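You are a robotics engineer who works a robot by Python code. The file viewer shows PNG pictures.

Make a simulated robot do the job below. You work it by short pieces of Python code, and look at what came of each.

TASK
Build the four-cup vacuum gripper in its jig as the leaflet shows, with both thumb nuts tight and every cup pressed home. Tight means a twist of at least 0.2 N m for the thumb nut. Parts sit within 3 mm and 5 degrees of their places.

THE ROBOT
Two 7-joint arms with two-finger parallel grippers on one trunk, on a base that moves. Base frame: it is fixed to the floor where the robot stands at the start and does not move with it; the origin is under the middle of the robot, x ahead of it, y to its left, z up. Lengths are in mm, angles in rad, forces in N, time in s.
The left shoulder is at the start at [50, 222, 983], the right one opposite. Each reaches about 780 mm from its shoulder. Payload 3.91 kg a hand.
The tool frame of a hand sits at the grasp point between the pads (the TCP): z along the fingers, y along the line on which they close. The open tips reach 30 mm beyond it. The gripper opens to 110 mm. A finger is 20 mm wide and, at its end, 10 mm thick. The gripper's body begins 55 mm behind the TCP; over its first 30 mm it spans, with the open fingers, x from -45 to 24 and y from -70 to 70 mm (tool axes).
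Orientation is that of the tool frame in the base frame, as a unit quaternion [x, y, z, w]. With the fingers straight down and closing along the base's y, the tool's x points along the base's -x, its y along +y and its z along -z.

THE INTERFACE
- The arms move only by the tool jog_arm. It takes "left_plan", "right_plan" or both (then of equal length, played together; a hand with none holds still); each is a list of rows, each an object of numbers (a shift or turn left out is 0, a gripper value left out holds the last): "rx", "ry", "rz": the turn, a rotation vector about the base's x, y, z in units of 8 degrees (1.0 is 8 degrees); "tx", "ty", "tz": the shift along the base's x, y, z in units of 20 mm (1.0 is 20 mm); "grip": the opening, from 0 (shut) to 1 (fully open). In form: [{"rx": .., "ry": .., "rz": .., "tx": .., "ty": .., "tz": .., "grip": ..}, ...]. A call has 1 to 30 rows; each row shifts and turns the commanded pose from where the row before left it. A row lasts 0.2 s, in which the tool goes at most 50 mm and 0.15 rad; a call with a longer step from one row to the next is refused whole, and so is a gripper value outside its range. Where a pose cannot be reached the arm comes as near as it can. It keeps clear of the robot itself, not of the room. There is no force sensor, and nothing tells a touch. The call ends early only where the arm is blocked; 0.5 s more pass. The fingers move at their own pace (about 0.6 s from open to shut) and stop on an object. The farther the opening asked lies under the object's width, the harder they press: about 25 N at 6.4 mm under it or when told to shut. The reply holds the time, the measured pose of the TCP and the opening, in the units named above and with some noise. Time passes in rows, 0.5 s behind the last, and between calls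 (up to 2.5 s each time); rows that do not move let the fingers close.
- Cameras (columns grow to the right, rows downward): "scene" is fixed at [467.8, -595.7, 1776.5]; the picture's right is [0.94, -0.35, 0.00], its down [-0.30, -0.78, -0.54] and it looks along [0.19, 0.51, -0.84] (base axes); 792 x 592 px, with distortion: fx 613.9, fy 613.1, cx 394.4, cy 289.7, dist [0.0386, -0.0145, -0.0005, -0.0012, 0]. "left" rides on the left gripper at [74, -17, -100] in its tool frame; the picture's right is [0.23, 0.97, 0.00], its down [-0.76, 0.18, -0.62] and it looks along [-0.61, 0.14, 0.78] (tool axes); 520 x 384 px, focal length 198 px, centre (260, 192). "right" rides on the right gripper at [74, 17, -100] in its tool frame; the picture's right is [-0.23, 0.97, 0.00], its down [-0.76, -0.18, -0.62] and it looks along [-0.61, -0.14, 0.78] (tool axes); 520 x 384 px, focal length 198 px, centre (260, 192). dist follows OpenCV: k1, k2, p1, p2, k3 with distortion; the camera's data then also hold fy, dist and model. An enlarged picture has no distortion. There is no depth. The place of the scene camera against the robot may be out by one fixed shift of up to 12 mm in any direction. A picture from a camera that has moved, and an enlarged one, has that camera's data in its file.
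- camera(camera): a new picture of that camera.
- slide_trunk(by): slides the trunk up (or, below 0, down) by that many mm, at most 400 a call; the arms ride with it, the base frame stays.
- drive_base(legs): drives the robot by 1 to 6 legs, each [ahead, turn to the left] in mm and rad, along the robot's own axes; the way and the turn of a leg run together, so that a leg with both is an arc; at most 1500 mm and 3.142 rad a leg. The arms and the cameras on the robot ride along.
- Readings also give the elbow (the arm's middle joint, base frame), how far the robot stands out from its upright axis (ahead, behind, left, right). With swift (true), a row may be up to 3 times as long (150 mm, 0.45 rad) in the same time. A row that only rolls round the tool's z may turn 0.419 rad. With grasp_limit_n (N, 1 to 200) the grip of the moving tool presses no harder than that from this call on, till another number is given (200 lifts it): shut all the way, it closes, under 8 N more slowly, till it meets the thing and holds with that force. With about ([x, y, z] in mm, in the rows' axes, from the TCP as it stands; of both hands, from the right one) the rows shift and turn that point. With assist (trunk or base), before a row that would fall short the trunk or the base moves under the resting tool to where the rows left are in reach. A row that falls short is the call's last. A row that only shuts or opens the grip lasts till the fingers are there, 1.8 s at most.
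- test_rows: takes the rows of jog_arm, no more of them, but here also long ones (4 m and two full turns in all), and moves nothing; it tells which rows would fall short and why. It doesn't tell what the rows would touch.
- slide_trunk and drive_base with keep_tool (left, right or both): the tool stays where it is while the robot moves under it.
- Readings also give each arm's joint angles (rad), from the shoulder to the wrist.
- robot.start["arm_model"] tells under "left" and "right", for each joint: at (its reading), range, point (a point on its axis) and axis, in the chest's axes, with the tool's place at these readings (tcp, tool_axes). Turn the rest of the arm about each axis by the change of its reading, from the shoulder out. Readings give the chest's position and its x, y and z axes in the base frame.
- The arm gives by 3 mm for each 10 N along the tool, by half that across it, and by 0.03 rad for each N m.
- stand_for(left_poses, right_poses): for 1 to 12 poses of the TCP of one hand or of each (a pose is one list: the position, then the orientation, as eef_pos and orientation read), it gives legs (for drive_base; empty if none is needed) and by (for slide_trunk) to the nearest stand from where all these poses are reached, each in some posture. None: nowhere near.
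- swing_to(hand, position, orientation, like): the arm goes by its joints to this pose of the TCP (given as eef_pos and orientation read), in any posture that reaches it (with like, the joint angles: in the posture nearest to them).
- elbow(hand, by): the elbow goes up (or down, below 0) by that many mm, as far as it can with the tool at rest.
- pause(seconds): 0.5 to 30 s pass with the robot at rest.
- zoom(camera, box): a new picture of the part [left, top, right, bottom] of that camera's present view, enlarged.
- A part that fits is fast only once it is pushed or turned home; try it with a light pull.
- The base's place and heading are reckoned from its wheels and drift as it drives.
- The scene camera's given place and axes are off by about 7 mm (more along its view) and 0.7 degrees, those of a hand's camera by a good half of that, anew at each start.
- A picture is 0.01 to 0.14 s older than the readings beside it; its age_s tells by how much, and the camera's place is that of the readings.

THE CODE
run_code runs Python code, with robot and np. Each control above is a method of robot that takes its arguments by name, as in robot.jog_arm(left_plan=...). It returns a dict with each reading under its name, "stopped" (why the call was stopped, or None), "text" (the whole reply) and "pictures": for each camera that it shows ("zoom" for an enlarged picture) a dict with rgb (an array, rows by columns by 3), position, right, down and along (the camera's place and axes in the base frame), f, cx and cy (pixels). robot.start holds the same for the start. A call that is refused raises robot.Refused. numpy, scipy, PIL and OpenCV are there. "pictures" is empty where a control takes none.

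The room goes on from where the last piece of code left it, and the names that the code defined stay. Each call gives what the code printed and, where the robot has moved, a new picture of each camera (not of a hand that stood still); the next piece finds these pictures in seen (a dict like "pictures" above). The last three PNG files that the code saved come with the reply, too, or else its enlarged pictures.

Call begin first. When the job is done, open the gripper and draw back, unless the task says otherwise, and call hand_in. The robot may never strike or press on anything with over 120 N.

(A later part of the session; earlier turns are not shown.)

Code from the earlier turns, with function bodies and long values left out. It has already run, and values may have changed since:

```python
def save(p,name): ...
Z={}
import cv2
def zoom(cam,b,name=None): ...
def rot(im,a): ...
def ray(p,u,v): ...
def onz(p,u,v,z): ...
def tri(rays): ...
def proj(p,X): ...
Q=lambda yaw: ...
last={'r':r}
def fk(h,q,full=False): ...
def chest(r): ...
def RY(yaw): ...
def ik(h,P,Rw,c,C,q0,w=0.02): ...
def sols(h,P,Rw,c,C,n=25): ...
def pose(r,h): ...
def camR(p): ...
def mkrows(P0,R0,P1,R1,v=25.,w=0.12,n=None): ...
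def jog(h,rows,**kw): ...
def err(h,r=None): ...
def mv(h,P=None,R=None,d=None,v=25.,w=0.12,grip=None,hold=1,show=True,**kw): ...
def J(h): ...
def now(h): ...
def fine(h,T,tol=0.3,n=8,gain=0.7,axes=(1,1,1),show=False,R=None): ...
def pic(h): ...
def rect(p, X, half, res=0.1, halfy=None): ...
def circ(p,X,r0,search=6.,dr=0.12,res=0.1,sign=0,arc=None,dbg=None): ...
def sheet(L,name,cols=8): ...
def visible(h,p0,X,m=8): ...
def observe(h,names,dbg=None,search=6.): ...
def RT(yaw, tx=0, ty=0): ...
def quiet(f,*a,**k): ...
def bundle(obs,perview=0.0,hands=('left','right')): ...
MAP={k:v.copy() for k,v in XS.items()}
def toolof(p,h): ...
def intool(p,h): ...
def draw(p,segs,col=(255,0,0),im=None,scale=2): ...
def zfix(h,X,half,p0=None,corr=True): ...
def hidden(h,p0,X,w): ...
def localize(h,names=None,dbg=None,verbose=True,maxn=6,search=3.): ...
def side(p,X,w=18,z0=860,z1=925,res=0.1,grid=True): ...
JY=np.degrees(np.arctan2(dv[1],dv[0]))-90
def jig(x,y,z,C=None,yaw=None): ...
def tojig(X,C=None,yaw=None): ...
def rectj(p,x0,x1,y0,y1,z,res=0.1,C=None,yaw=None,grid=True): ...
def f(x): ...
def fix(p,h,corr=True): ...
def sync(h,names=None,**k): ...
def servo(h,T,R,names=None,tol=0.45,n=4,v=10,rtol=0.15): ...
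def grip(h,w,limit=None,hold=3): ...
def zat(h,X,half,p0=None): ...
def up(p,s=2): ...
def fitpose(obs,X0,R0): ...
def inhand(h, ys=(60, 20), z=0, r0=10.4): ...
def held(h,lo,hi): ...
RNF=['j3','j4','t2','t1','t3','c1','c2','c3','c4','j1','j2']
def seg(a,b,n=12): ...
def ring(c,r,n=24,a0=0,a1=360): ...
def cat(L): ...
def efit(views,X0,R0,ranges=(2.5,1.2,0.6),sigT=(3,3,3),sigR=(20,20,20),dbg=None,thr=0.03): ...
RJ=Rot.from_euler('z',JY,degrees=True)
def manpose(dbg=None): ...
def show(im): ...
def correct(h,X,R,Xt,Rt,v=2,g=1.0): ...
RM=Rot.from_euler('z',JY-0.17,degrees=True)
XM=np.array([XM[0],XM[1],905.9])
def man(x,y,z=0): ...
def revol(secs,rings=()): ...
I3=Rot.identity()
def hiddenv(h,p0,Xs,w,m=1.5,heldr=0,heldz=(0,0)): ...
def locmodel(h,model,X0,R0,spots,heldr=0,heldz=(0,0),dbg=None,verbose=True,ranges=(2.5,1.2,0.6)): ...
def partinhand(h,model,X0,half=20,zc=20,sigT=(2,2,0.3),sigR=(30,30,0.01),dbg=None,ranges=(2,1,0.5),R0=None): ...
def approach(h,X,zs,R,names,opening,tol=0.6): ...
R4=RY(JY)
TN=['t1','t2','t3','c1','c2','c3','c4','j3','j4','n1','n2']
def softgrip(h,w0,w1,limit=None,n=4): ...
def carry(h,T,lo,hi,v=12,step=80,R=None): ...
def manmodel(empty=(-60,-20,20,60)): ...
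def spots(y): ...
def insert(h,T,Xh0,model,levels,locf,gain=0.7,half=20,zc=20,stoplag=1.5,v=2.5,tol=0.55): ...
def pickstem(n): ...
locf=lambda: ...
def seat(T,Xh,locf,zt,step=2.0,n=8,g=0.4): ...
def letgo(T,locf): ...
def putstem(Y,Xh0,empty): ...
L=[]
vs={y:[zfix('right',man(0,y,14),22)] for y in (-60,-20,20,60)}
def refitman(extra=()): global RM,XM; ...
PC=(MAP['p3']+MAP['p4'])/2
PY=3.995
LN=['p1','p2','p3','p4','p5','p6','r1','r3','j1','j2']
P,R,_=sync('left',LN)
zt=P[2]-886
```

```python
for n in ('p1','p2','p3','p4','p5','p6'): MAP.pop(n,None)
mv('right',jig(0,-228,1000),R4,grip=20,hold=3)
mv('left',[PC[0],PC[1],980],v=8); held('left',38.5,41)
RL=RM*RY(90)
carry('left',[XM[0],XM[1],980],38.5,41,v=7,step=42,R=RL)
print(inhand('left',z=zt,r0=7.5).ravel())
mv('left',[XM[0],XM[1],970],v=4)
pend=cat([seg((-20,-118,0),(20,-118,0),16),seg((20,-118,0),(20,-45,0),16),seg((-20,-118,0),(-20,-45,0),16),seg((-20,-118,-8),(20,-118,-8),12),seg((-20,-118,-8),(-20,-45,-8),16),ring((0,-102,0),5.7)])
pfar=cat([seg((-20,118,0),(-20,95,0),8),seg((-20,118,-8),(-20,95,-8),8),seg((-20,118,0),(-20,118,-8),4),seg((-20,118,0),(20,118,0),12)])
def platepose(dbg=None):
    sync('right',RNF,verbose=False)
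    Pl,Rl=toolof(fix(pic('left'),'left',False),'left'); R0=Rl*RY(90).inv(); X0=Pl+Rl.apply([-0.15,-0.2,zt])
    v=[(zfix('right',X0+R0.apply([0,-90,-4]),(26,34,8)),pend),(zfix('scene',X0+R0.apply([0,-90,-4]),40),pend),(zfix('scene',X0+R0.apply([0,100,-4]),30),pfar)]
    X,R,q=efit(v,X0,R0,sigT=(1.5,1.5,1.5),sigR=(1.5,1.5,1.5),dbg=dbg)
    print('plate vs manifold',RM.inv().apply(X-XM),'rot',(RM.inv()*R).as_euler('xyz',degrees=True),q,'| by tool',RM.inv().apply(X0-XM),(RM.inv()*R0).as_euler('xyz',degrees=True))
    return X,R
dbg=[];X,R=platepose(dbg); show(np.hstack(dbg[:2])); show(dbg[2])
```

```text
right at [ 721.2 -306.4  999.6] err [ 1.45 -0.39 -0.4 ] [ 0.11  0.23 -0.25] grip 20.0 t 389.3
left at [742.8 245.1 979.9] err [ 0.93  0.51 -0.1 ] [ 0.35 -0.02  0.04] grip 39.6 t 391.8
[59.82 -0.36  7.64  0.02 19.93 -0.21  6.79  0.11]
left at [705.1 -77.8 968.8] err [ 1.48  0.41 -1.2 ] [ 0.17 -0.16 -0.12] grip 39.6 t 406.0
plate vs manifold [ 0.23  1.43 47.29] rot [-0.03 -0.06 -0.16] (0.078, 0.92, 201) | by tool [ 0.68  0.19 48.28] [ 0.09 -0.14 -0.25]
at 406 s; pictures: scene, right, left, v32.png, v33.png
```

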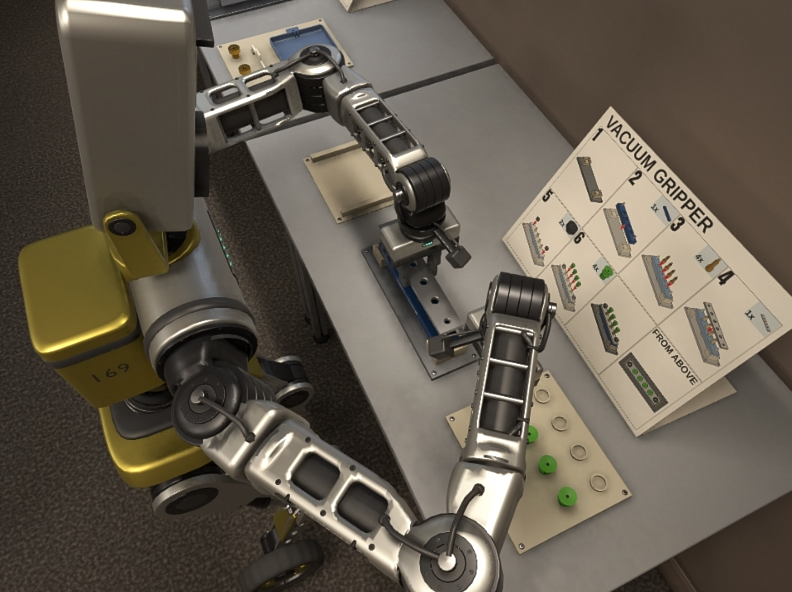

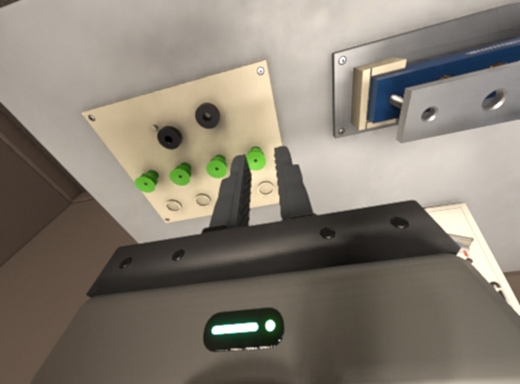

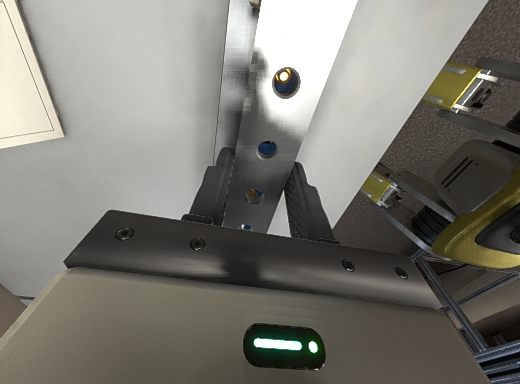

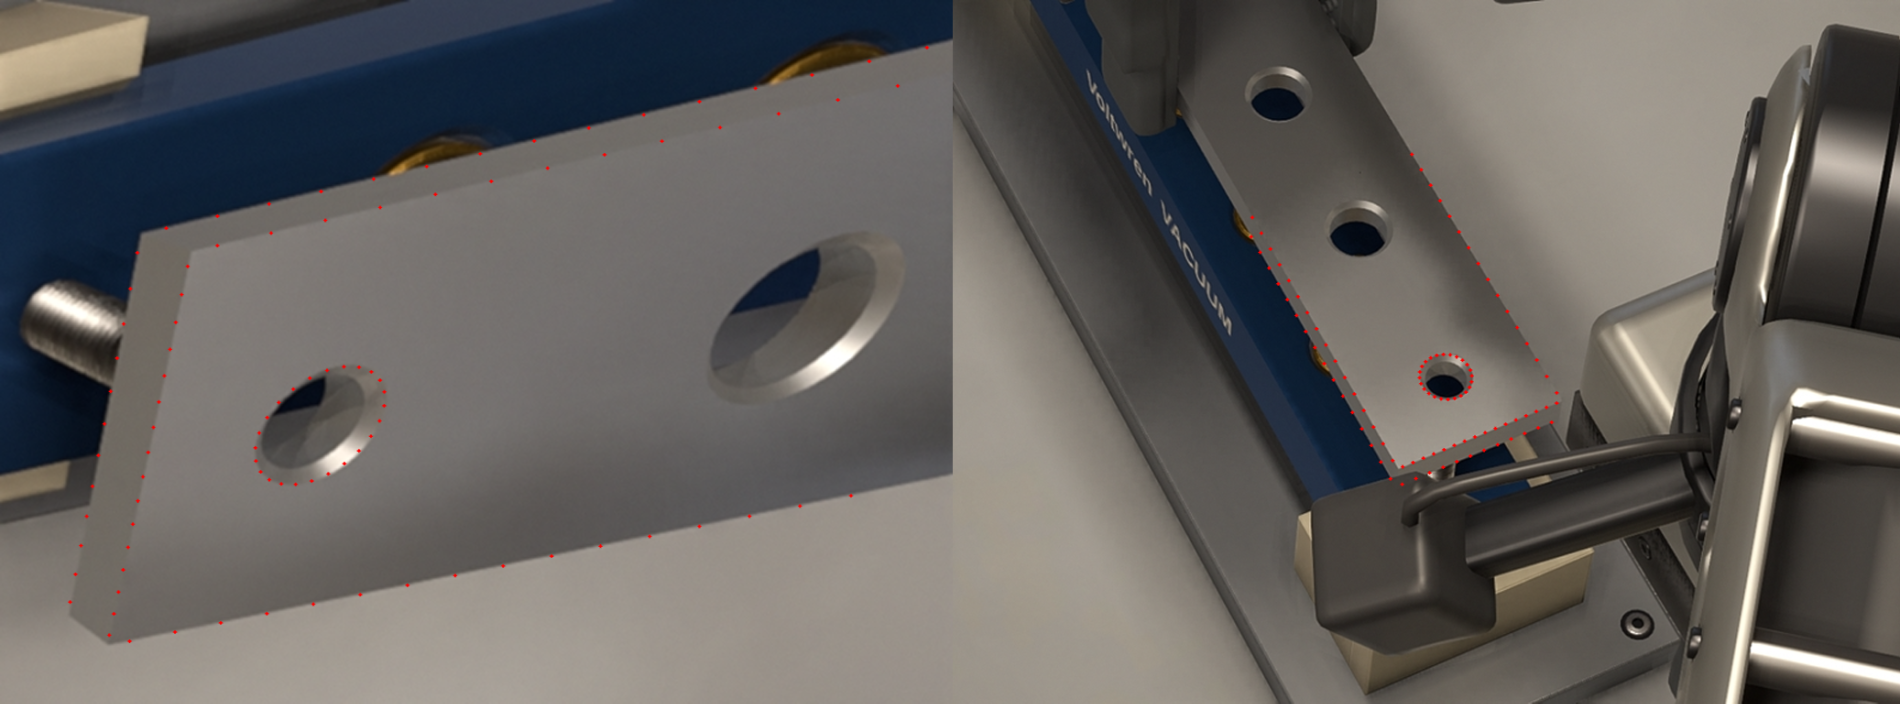

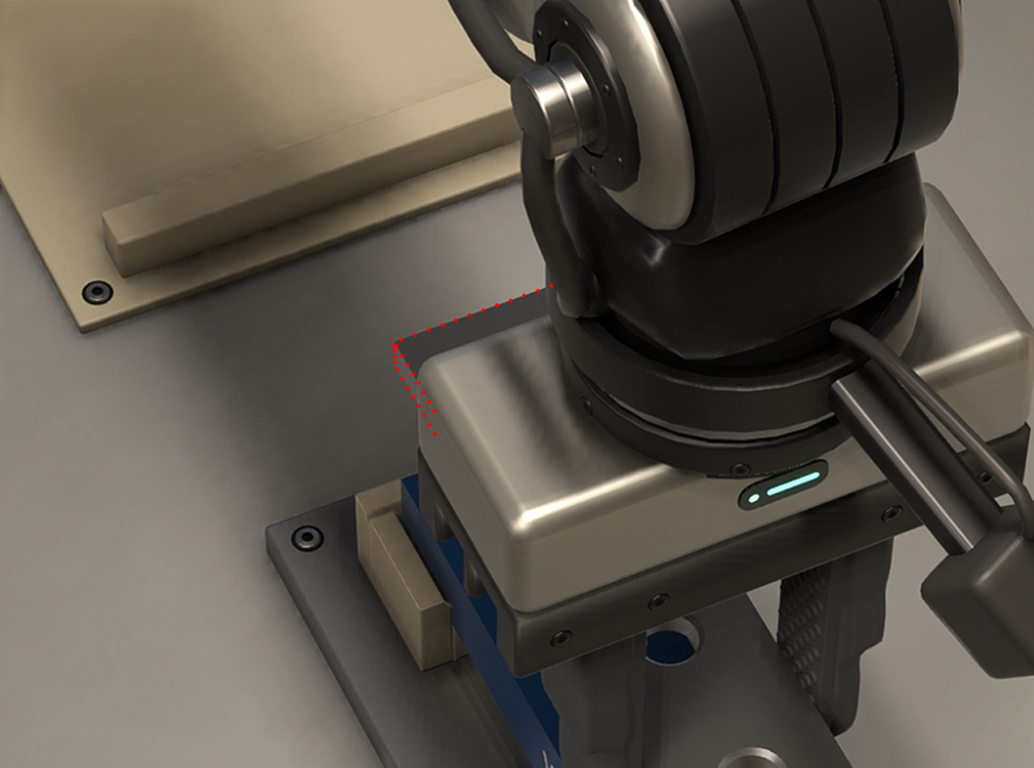

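```python
for z in (42,37,35.5,35.5,32,28.5,25,21):
    e=RM.inv().apply(X-XM); er=(RM.inv()*R).as_euler('xyz',degrees=True)
    if z==35.5 and abs(e[2]-z)<1 and np.hypot(e[0],e[1])<0.5 and abs(er[2])<0.15: continue
    correct('left',X,R,man(0,0,z),RM,g=0.6 if z>30 else 0.4); held('left',38.5,41); dbg=[]; X,R=platepose(dbg)
    if (X-XM)[2]-z>2.2: print('held up'); break
print(inhand('left',ys=(60,),z=zt,r0=7.5).ravel())
show(np.hstack([dbg[0],dbg[2]]))
```

```text
plate vs manifold [ 0.22  0.78 42.34] rot [-0.03 -0.08 -0.14] (0.07, 0.89, 198) | by tool [ 0.99 -0.18 43.6 ] [ 0.11 -0.15 -0.25]
plate vs manifold [-0.17 -0.52 36.98] rot [-0.19 -0.01 -0.16] (0.062, 0.83, 201) | by tool [ 1.02 -0.34 38.2 ] [ 0.03 -0.14 -0.3 ]
plate vs manifold [ 0.13  0.04 34.59] rot [-0.07 -0.06  0.39] (0.058, 0.87, 201) | by tool [ 0.63 -0.42 35.32] [ 0.04 -0.12  0.3 ]
plate vs manifold [ 0.27  0.12 36.03] rot [-0.06 -0.02 -0.13] (0.058, 0.88, 201) | by tool [-0.7  -0.66 35.18] [ 0.07 -0.07 -0.25]
plate vs manifold [-0.3   0.2  32.43] rot [-0.09 -0.01 -0.13] (0.062, 0.84, 198) | by tool [-0.98 -0.28 32.99] [ 0.08 -0.06 -0.11]
plate vs manifold [-0.18  0.16 28.77] rot [-0.08 -0.   -0.14] (0.064, 0.9, 193) | by tool [-0.45 -0.92 30.23] [ 0.11 -0.05 -0.18]
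plate vs manifold [ 0.19  0.32 23.98] rot [-0.04 -0.08 -0.14] (0.066, 0.85, 194) | by tool [ 0.58 -0.77 24.22] [ 0.13 -0.13 -0.15]
plate vs manifold [ 0.27  0.33 21.18] rot [-0.05 -0.08  0.38] (0.057, 0.93, 195) | by tool [-0.2  -0.67 21.94] [ 0.14 -0.12  0.3 ]
[59.82 -0.35  7.62  0.02]
at 413 s; pictures: scene, left, v34.png
```

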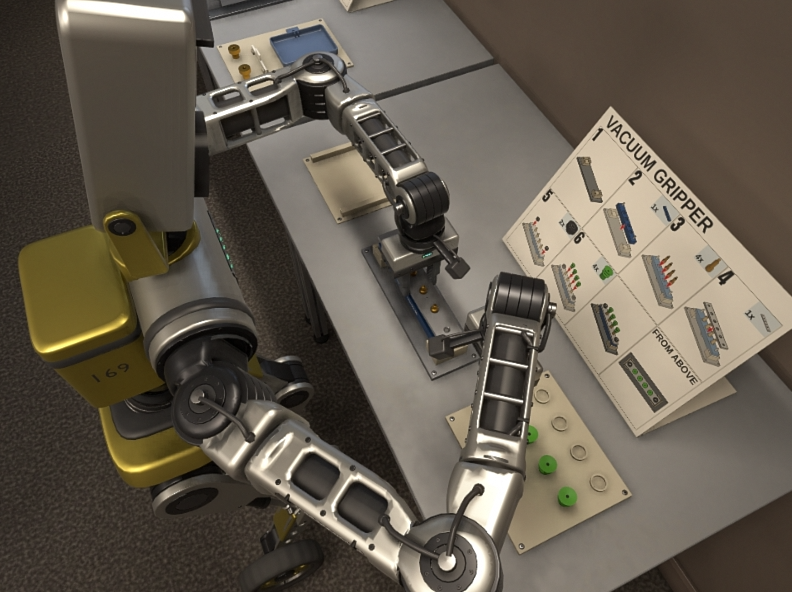

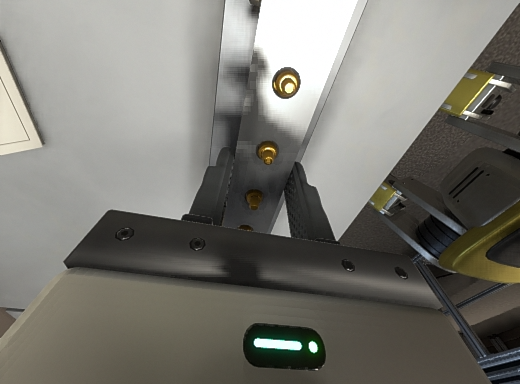

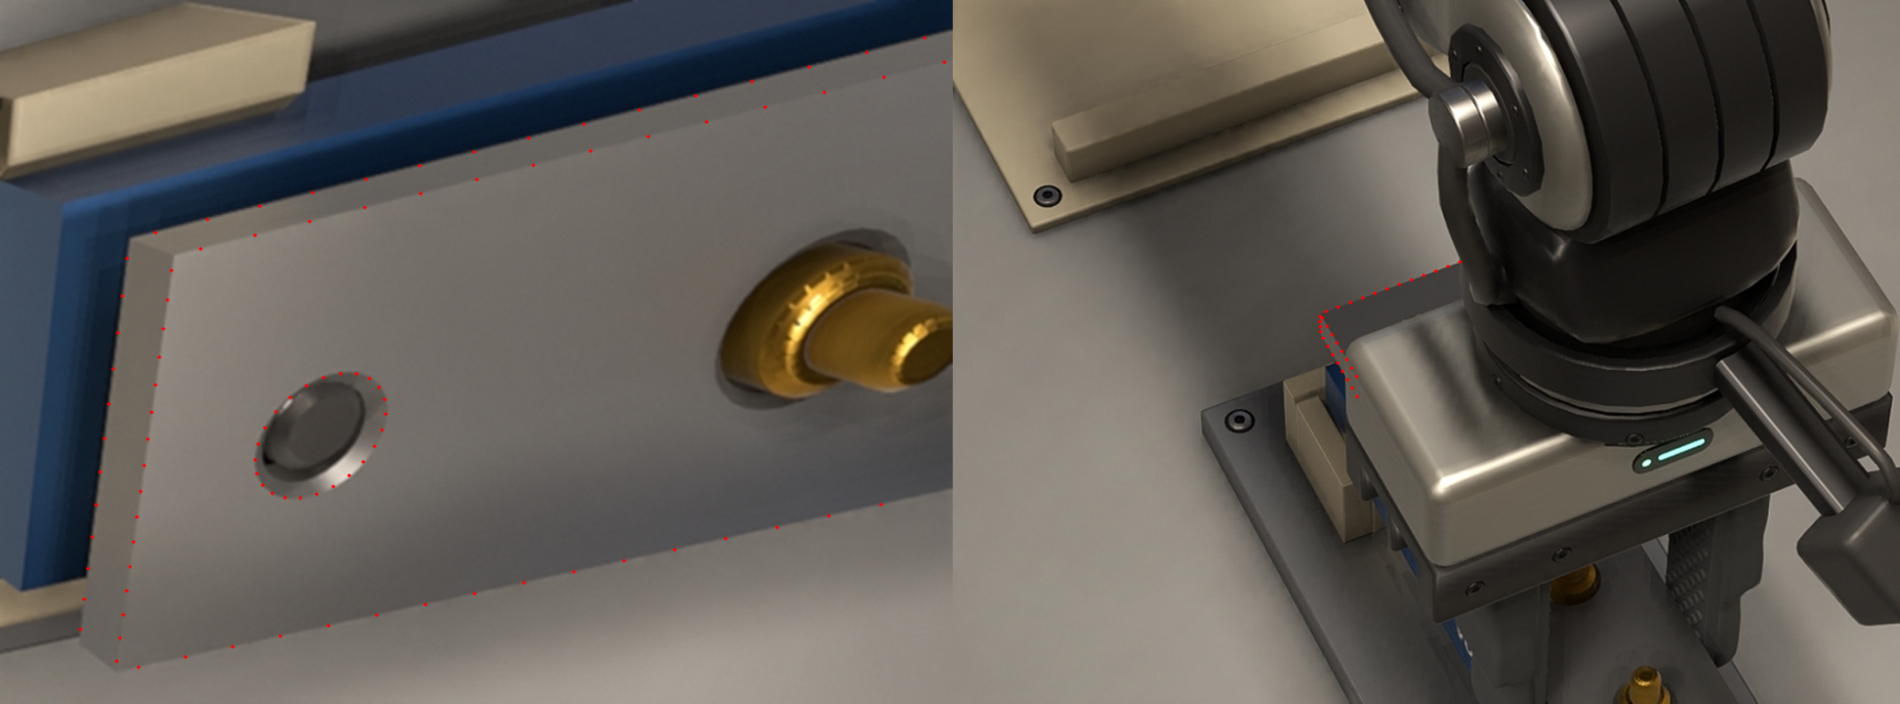

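```python
for z in (18,15,13,11,9.5,8):
    Xo=X
    correct('left',X,R,man(0,0,max(z,(X-XM)[2]-3.2)),RM,g=0.35); held('left',38.5,41.5); dbg=[]; X,R=platepose(dbg)
    print(last['r']['left_grip_width'],inhand('left',ys=(60,),z=zt,r0=7.5).ravel())
    if (X-XM)[2]-z>1.4: print('held up'); break
show(np.hstack([dbg[0],dbg[1]]))
```

```text
plate vs manifold [-0.06  0.53 17.86] rot [-0.06 -0.09  0.23] (0.07, 0.91, 199) | by tool [-1.55 -0.4  19.28] [ 0.09 -0.12  0.12]
39.6 [59.82 -0.35  7.62  0.02]
plate vs manifold [-0.01 -0.48 15.12] rot [0.09 0.33 0.17] (0.057, 0.91, 188) | by tool [ 0.77 -0.17 16.04] [0.35 0.27 0.09]
39.6 [59.82 -0.34  7.63  0.06]
plate vs manifold [ 0.35 -0.22 13.78] rot [0.14 0.29 0.22] (0.069, 0.88, 190) | by tool [ 0.55 -0.94 14.13] [0.36 0.22 0.07]
39.6 [59.82 -0.35  7.63  0.05]
plate vs manifold [ 0.25 -0.27 13.73] rot [ 0.02 -0.14  0.02] (0.056, 0.91, 182) | by tool [ 0.09 -0.43 14.6 ] [ 0.35 -0.19  0.01]
39.6 [59.81 -0.34  7.63  0.05]
held up
at 417 s; pictures: scene, left, v35.png
```

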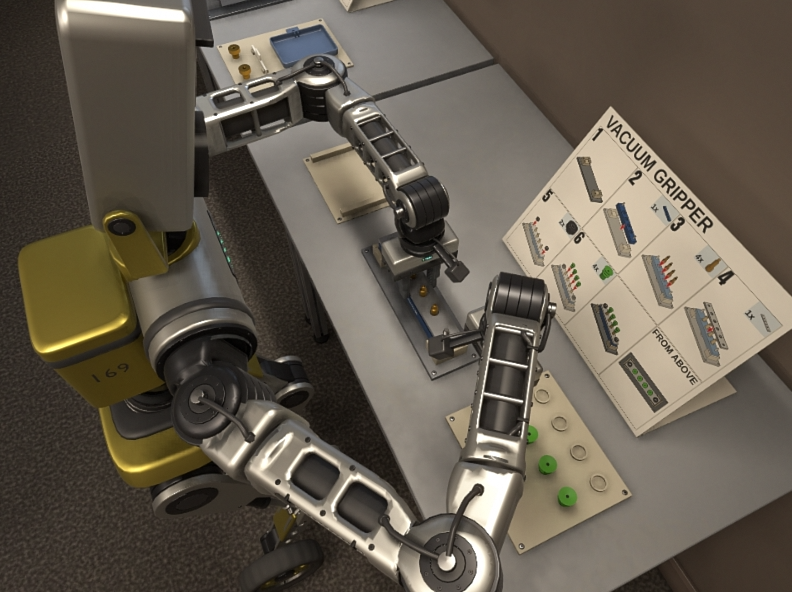

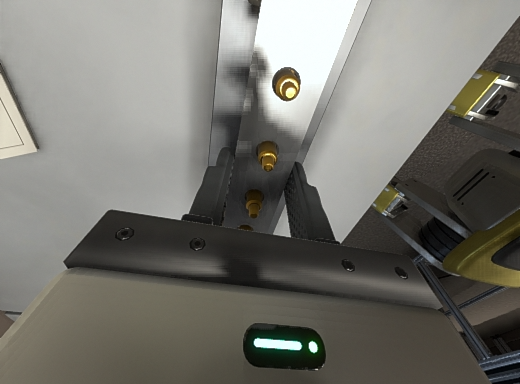

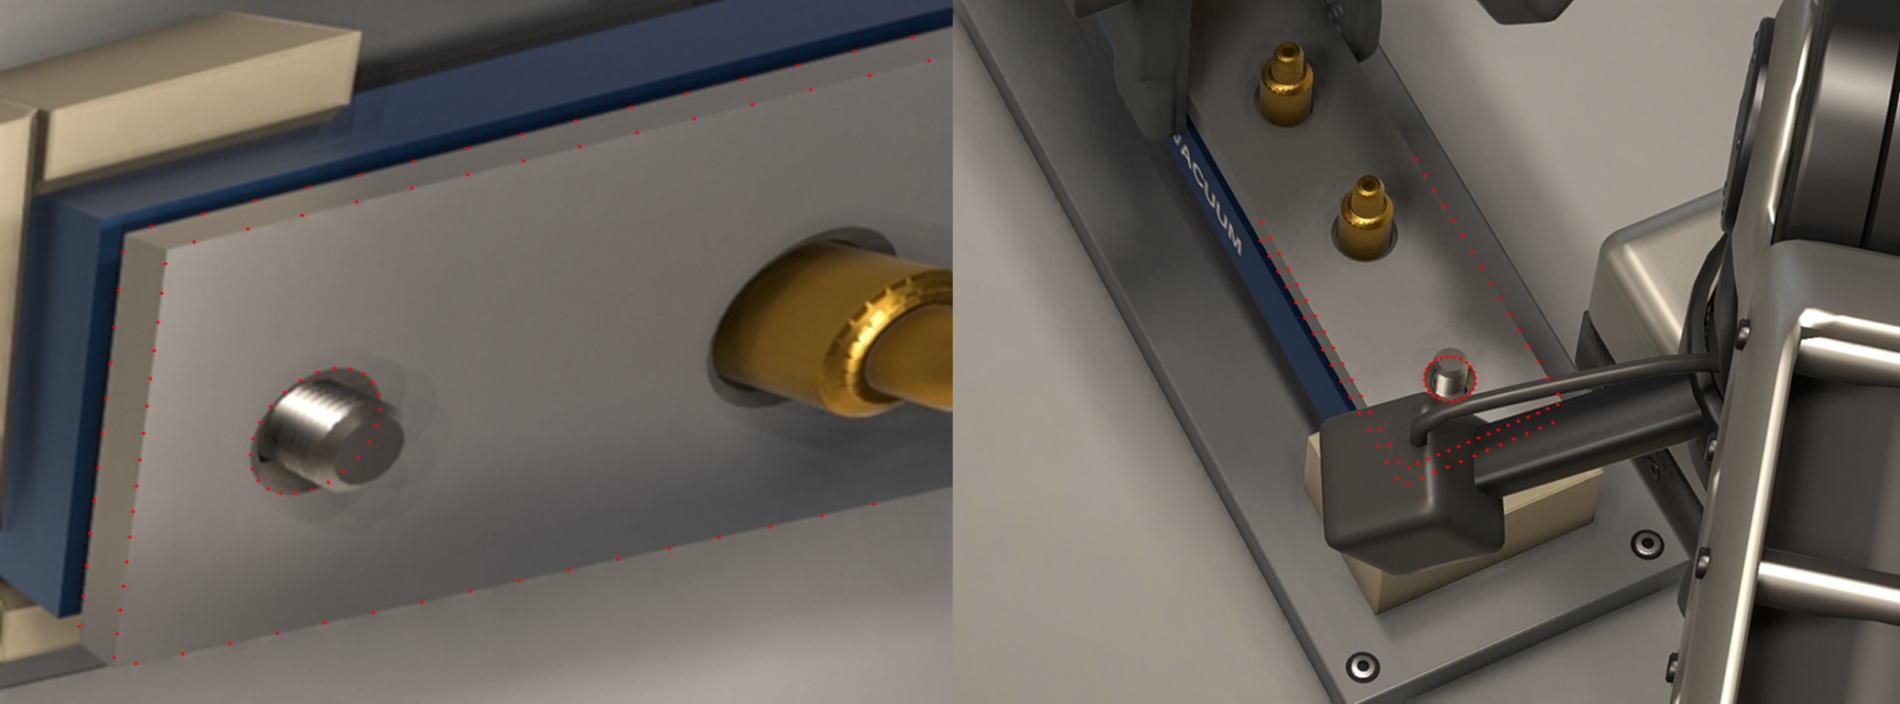

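```python
mv('left',d=[0,0,3],v=2,hold=1)
jog('left',[dict(grip=w/110) for w in (36,38,40,42,45,50,56)]+[dict(tx=0.)]*2)
mv('left',d=[0,0,60],v=10)
mv('left',jig(0,260,1010),v=30)
sync('right',RNF)
def refitplate(extra=(),dbg=None):
    global XP,RP
    m=cat([seg((-20,-118,0),(20,-118,0)),seg((20,-118,0),(20,118,0),60),seg((-20,-118,0),(-20,118,0),60),seg((-20,118,0),(20,118,0)),seg((-20,-118,-8),(-20,118,-8),40)])
    v=[(zfix('scene',jig(0,-60,914),(25,65,10)),m),(zfix('scene',jig(0,70,914),(25,60,10)),m)]+[(p,m) for p in extra]
    XP,RP,q=efit(v,man(0,0,8),RM,sigT=(1,1,2),sigR=(10,3,5),ranges=(1.5,0.8,0.5),dbg=dbg)
    print('plate',tojig(XP),(RJ.inv()*RP).as_euler('xyz',degrees=True),q)
p=zfix('right',jig(0,-90,914),(26,34,8))
mv('right',[620,-400,1020],R4,v=30)
dbg=[]; refitplate([p],dbg); show(np.hstack(dbg[:2])); show(dbg[2])
```

```text
left at [702.9 -78.5 936.3] err [-0.34  1.17  0.15] [ 0.14 -0.26 -0.06] grip 39.6 t 417.8
left at [702.6 -79.7 995.1] err [-0.64 -0.03 -1.05] [ 0.22 -0.18 -0.06] grip 55.7 t 422.0
left at [ 688.   181.  1009.9] err [ 1.62  0.15 -0.1 ] [ 0.22 -0.18 -0.14] grip 55.7 t 424.3
right loc [ 720.68 -306.06  999.88] -cmd [ 0.28 -0.29 -0.11] rot [ 0.03  0.01 -0.02] | read-cmd [ 0.99 -1.83  0.71] | corr [ 0.73  0.54 -0.65  1.36 -0.36 -1.44] ['t2', 'j3', 'c1', 'j4', 'c3', 't1'] res 0.02
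right at [ 620.3 -401.3 1021.4] err [ 0.3 -1.3  1.4] [ 0.01 -0.23  0.09] grip 20.0 t 425.7
plate [ -1.01   0.43 913.96] [-0.08  0.03 -0.  ] (0.004, 1.0, 305)
at 426 s; pictures: scene, right, left, v36.png, v37.png
```

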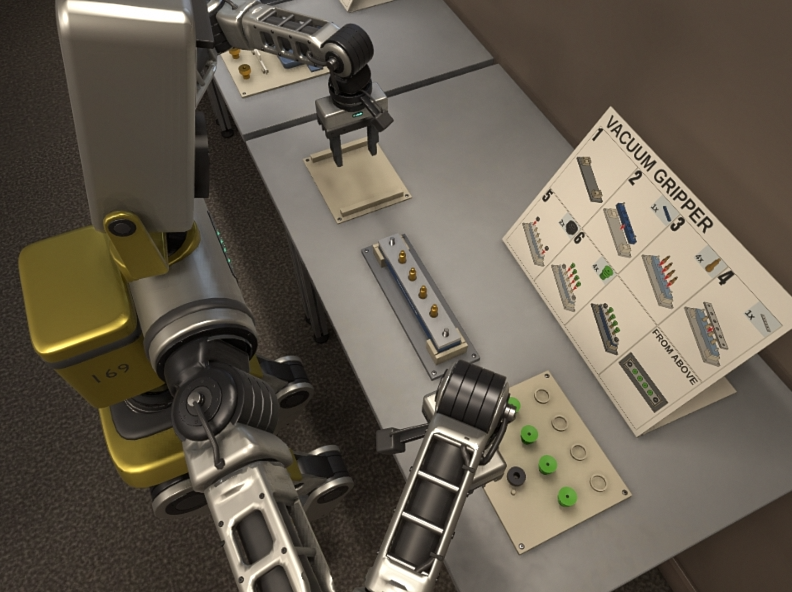

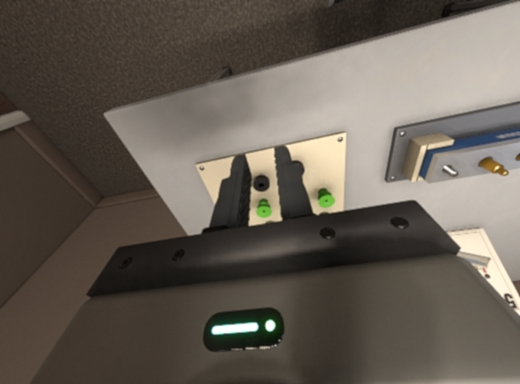

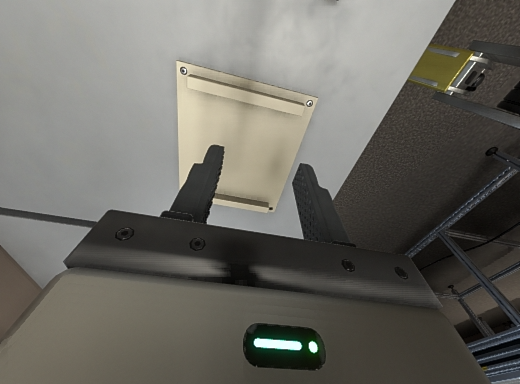

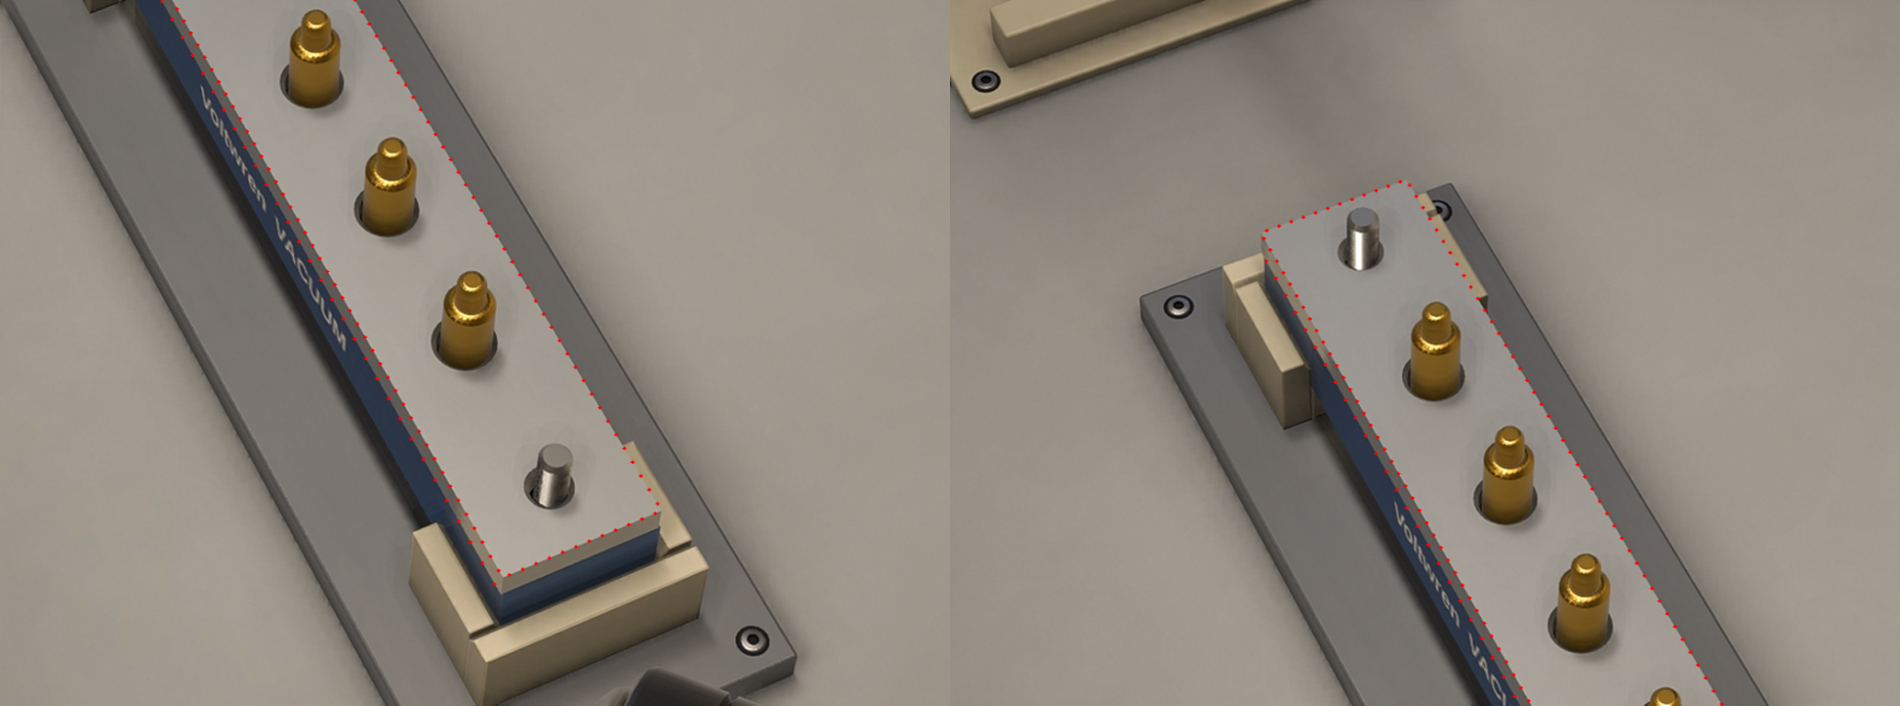

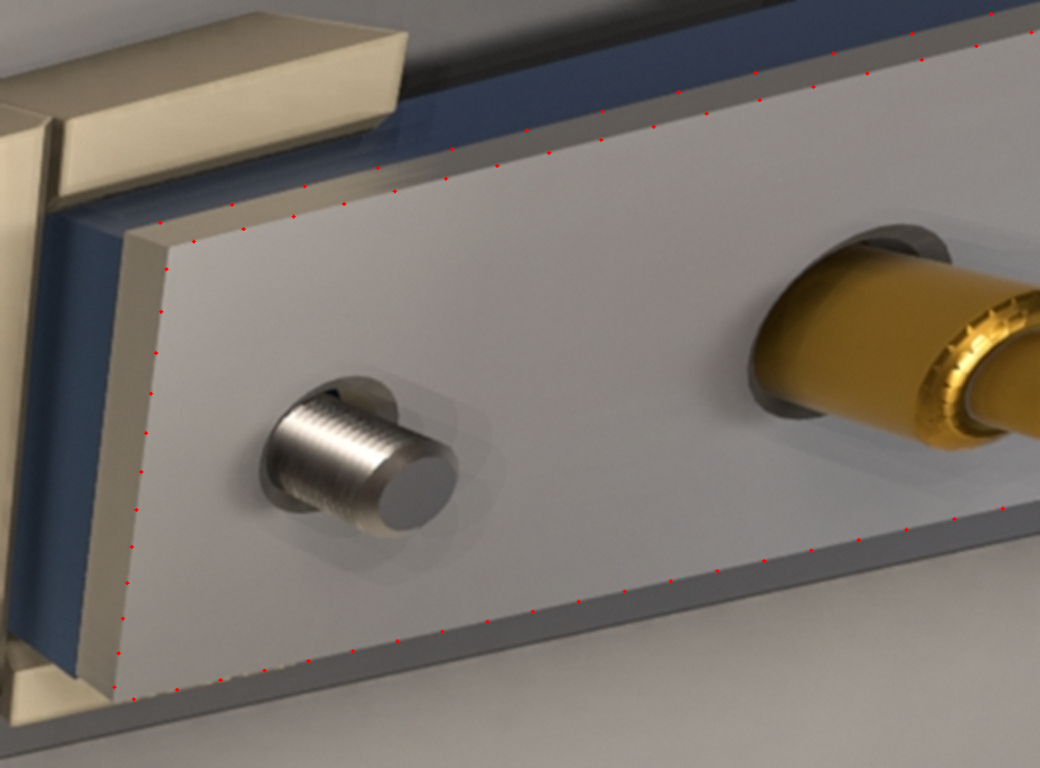

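```python
studm=revol([(3.95,10,20,6)],[(2.9,22,'all')])
mv('right',[700,-400,985],R4,v=30,grip=60); sync('right',TN)
nutm=revol([(13.3,7,15,4)],[(13.2,16,'all'),(4.8,16,'all')])
p=zfix('right',[712,-400,876],50); show(rectj(p,-35,35,-60,45,875,res=0.1,C=np.array([715,-400,0]),yaw=0))
print('peg by scene',onz(fix(Z[0],'scene'),317,388,875))
mv('right',[620,-400,1020],R4,v=30)
STUD={}
for y in (102,-102):
    p=zfix('scene',man(0,y,18),20); dbg=[]
    X,R_,q=efit([(p,studm)],man(0,y),I3,sigT=(1,1,0.02),sigR=(0.1,0.1,0.01),ranges=(1.2,0.7,0.4),dbg=dbg); STUD[y]=X; print(y,tojig(X),X-man(0,y),q)
def clearance(P,yaw,w,cyls):
    R=RY(yaw); pts=[]
    for z in np.arange(30,-30,-1.5):
        t=10 if z>15 else 16+max(0,(5-z))*0.13
        for s in (1,-1):
            for x in (-10,-5,0,5,10):
                for y in (w/2,w/2+t/2,w/2+t): pts.append((x,s*y,z))
    W=np.array(P)+R.apply(np.array(pts)); out=99
    for (cx,cy),r_,zt_ in cyls:
        dr=np.hypot(W[:,0]-cx,W[:,1]-cy)-r_; dz=W[:,2]-zt_
        out=min(out,np.where(dz>0,np.hypot(np.maximum(dr,0),dz),dr).min())
    return out
peg=onz(fix(Z[0],'scene'),317,388,875)
cups=[(MAP[c][:2],13,894) for c in ('c1','c2','c3','c4')]
for n,oth in (('n1',[(MAP['n2'][:2],13.4,884)]),('n2',[])):
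    print(n,[(yw,round(clearance([MAP[n][0],MAP[n][1],901],yw,37,cups+oth+[(peg[:2],4,877)]),1)) for yw in range(-86,100,15)])
print('stud',[(w,round(min(clearance(man(0,102,41),yw,w,[(man(0,60)[:2],6,932),(man(0,60)[:2],3.5,941)]) for yw in range(0,180,5)),1)) for w in (27,32,34,36)])
```

```text
right at [ 699.3 -400.3  985.5] err [-0.7 -0.3  0.5] [ 0.   -0.11  0.09] grip 59.9 t 426.9
right loc [ 698.23 -400.05  985.12] -cmd [-1.77 -0.05  0.12] rot [ 0.05 -0.17  0.16] | read-cmd [-0.7 -0.3  0.5] | corr [ 0.64  0.06 -0.58 -0.87 -0.13 -1.23] ['n1', 't2', 't1', 'c2', 'c3', 'j3'] res 0.03
peg by scene [ 707.6  -433.32  875.  ]
right at [ 623.5 -401.1 1020.8] err [ 3.5 -1.1  0.8] [-0.35  0.1   0.21] grip 59.9 t 428.0
102 [ -0.51 102.13 905.89] [ 0.05 -0.24 -0.  ] (0.031, 0.96, 25)
-102 [  -0.41 -101.55  905.89] [0.07 0.09 0.  ] (0.074, 0.89, 27)
n1 [(-86, np.float64(12.4)), (-71, np.float64(12.8)), (-56, np.float64(18.3)), (-41, np.float64(23.2)), (-26, np.float64(15.5)), (-11, np.float64(8.5)), (4, np.float64(6.4)), (19, np.float64(7.7)), (34, np.float64(6.3)), (49, np.float64(9.4)), (64, np.float64(12.0)), (79, np.float64(13.0)), (94, np.float64(12.4))]
n2 [(-86, np.float64(-0.8)), (-71, np.float64(-1.9)), (-56, np.float64(-1.4)), (-41, np.float64(-1.4)), (-26, np.float64(-1.4)), (-11, np.float64(-3.1)), (4, np.float64(0.7)), (19, np.float64(6.2)), (34, np.float64(11.4)), (49, np.float64(5.7)), (64, np.float64(-1.0)), (79, np.float64(-0.8)), (94, np.float64(-0.8))]
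stud [(27, np.float64(4.9)), (32, np.float64(2.5)), (34, np.float64(1.5)), (36, np.float64(0.6))]
at 428 s; pictures: scene, right, v38.png
```

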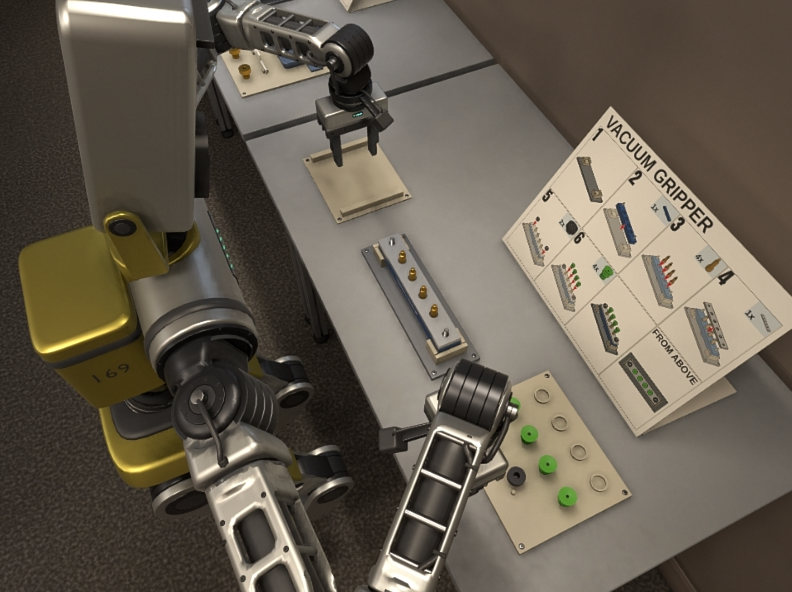

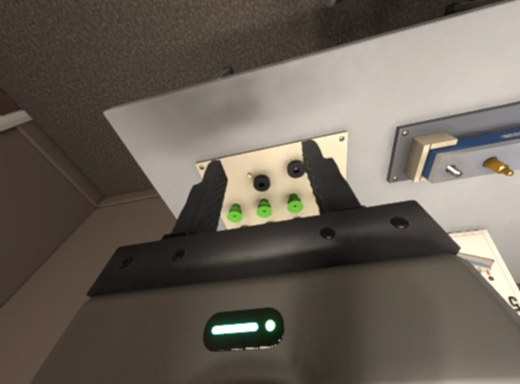

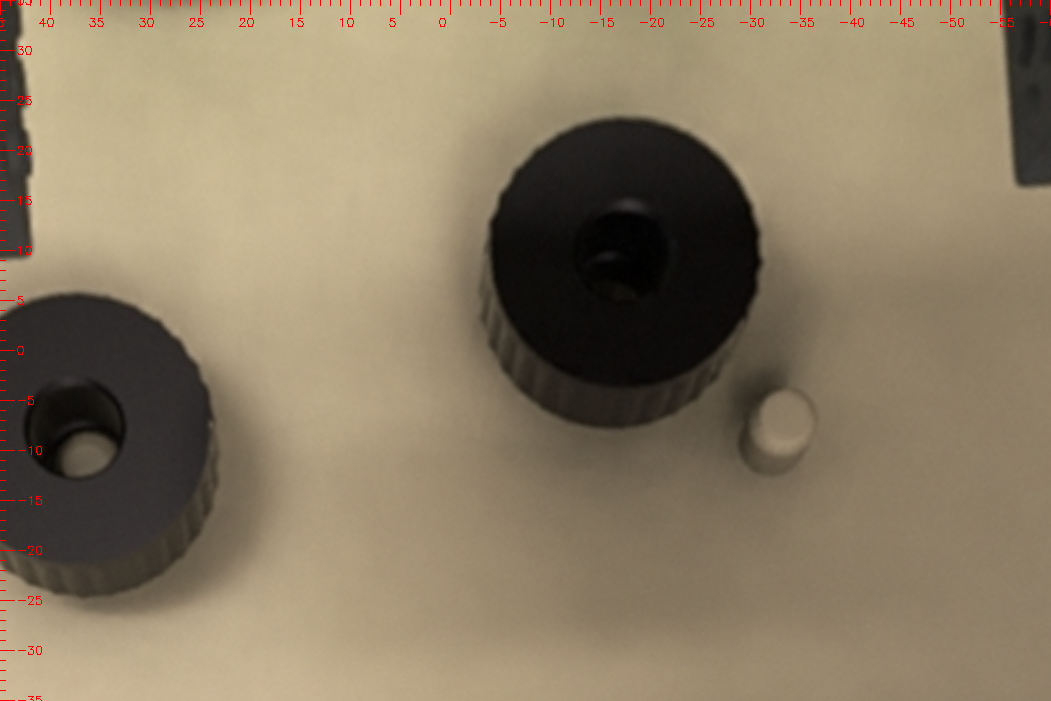

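```python
mv('right',[MAP['n1'][0],MAP['n1'][1],1000],R4,v=30,grip=37,hold=3)
p=intool(zoom('right',[190,125,340,236]),'right')
ys=np.arange(-45,45,0.1); zs=np.arange(-25,35,0.1); ZZ,YY=np.meshgrid(zs,ys,indexing='ij')
uv=proj(p,np.stack([np.full_like(ZZ,10),YY,ZZ],-1)).astype(np.float32)-0.5
im=np.ascontiguousarray(cv2.remap(p['rgb'],uv[...,0],uv[...,1],cv2.INTER_CUBIC))
for y in range(-45,45,5): cv2.line(im,(int((y+45)*10),0),(int((y+45)*10),600),(255,0,0),1); cv2.putText(im,str(y),(int((y+45)*10)+2,595),0,0.4,(255,255,0),1)
for z in range(-25,35,5): cv2.line(im,(0,int((z+25)*10)),(900,int((z+25)*10)),(255,0,0),1); cv2.putText(im,str(z),(2,int((z+25)*10)+12),0,0.4,(255,255,0),1)
show(im)
P,R=approach('right',MAP['n1'],[960,925,901.5],R4,TN,37)
show(up(zfix('right',MAP['n1'],22)))
```

```text
right at [ 706.3 -362.4  996.8] err [ 2.65  1.18 -3.2 ] [-0.35  0.22  0.21] grip 36.9 t 429.4
right approach [ 703.08 -363.34  901.62] err [-0.57  0.24  0.12] [ 0.22 -0.02  0.19]
at 433 s; pictures: scene, right, v39.png, v40.png
```

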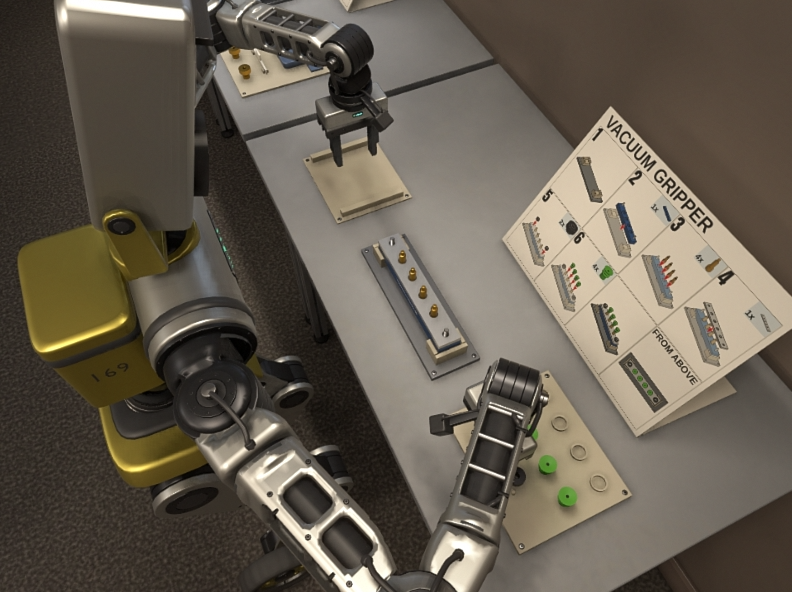

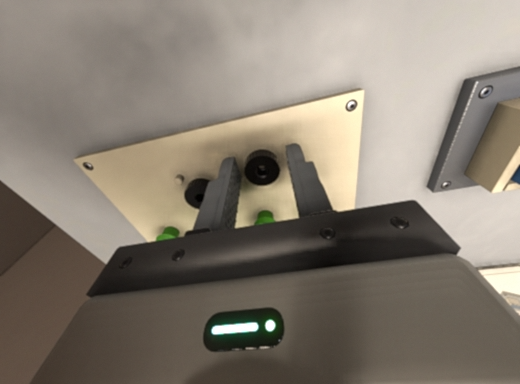

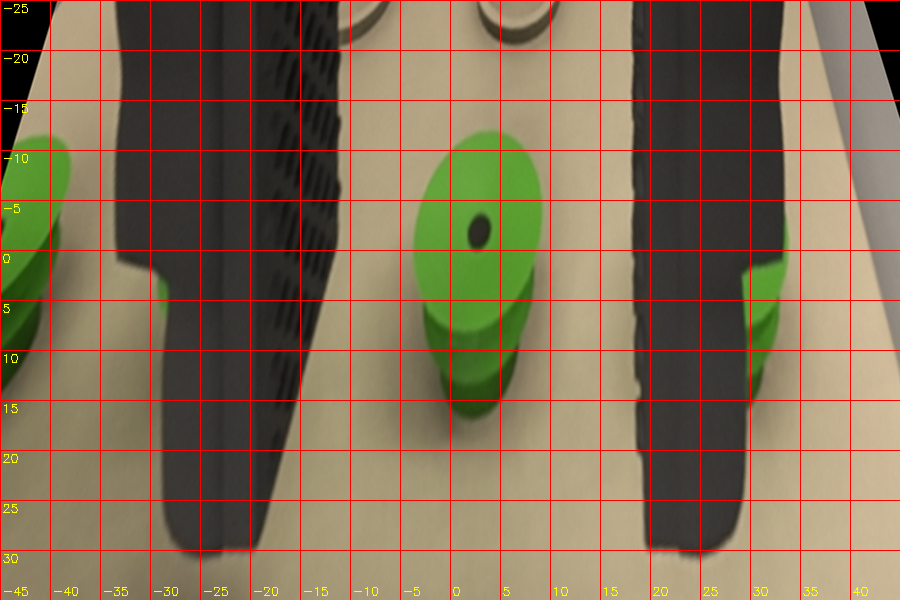

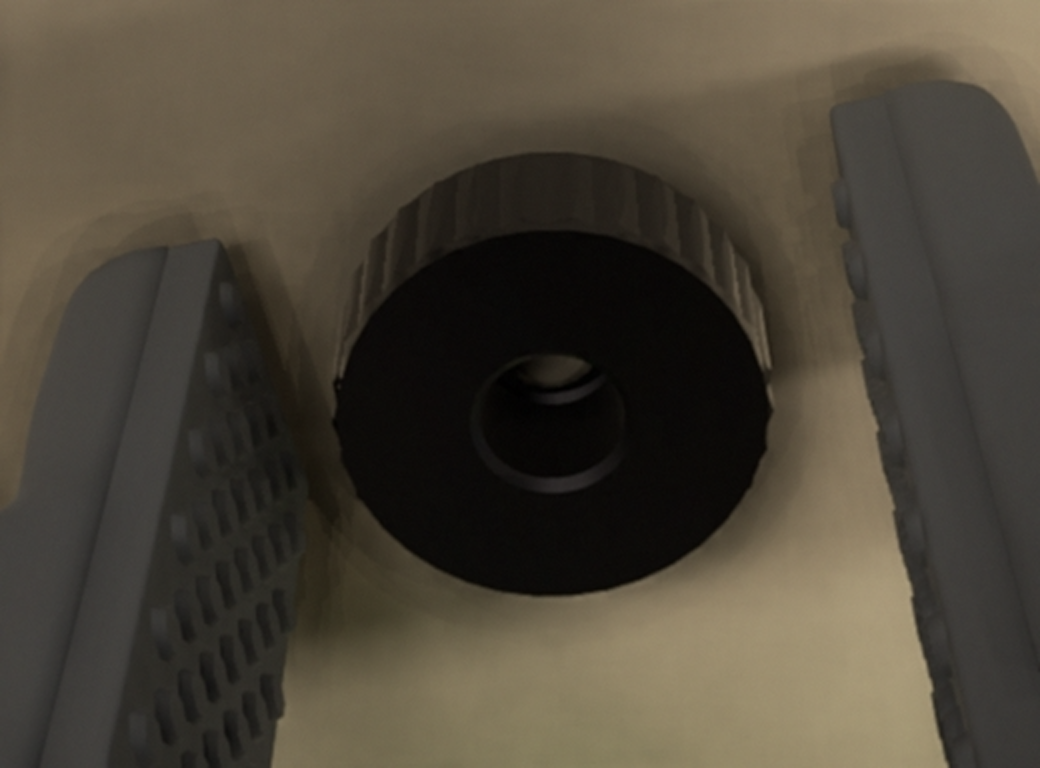

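```python
N1=np.array([MAP['n1'][0],MAP['n1'][1],868.1]); N2=np.array([MAP['n2'][0],MAP['n2'][1],868.1])
TN=['t1','t2','t3','c1','c2','c3','c4','j3','j4']
nutm=revol([],[(13.15,16,'far'),(13.15,16,'near'),(4.8,16,'all'),(13.15,6,'near')])
def centre(h,T,locf,tol=(0.3,0.4,0.6),n=8,g=0.6):
    for i in range(n):
        P,R=locf(); e=P-T
        if np.all(np.abs(e)<np.array(tol)): break
        mv(h,d=-g*e,v=3,hold=2,show=False)
    else: P,R=locf(); e=P-T
    print('centre',e,i); return P,R
P,R=centre('right',N1+[0,0,32.6],lambda:localize('right',TN,verbose=False)[:2])
softgrip('right',32,22)
P,R,_=localize('right',TN); Xe=R.inv().apply(N1-P); print('expected',Xe)
mv('right',d=[0,0,12],v=2.5); dbg=[]
Xh,Rh,q=partinhand('right',nutm,Xe,half=18,zc=12,sigT=(2,2,0.2),sigR=(15,15,0.01),dbg=dbg); print(Xh,Rh.apply([0,0,1]),q)
mv('right',d=[0,0,80],v=12); held('right',24,28)
Xh,Rh,q=partinhand('right',nutm,Xe,half=18,zc=12,sigT=(2,2,0.2),sigR=(15,15,0.01),dbg=dbg); print(Xh,Rh.apply([0,0,1]),q)
show(np.hstack(dbg))
```

```text
centre [ 0.15 -0.55  0.5 ] 7
right grip 24.6
right loc [ 703.95 -363.77  901.26] -cmd [-0.25  0.04  0.68] rot [ 0.01 -0.02 -0.01] | read-cmd [ 0.6  -0.49  0.62] | corr [ 0.48  0.2  -0.54  0.68 -0.08 -0.33] ['t2', 'j3', 't1'] res 0.01
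expected [ 0.33  0.08 33.16]
right at [ 704.5 -365.1  913.5] err [ 0.3  -1.29  0.92] [ 0.01  0.03 -0.1 ] grip 24.6 t 442.0
[ 0.2   0.01 33.34] [-0.01  0.   -1.  ] (0.112, 0.93, 44)
right at [ 703.6 -363.6  991.6] err [-0.6   0.21 -0.98] [ 0.01  0.03 -0.1 ] grip 24.6 t 443.8
[ 0.11 -0.09 33.39] [-0.01  0.01 -1.  ] (0.152, 0.77, 43)
at 444 s; pictures: scene, right, v41.png
```

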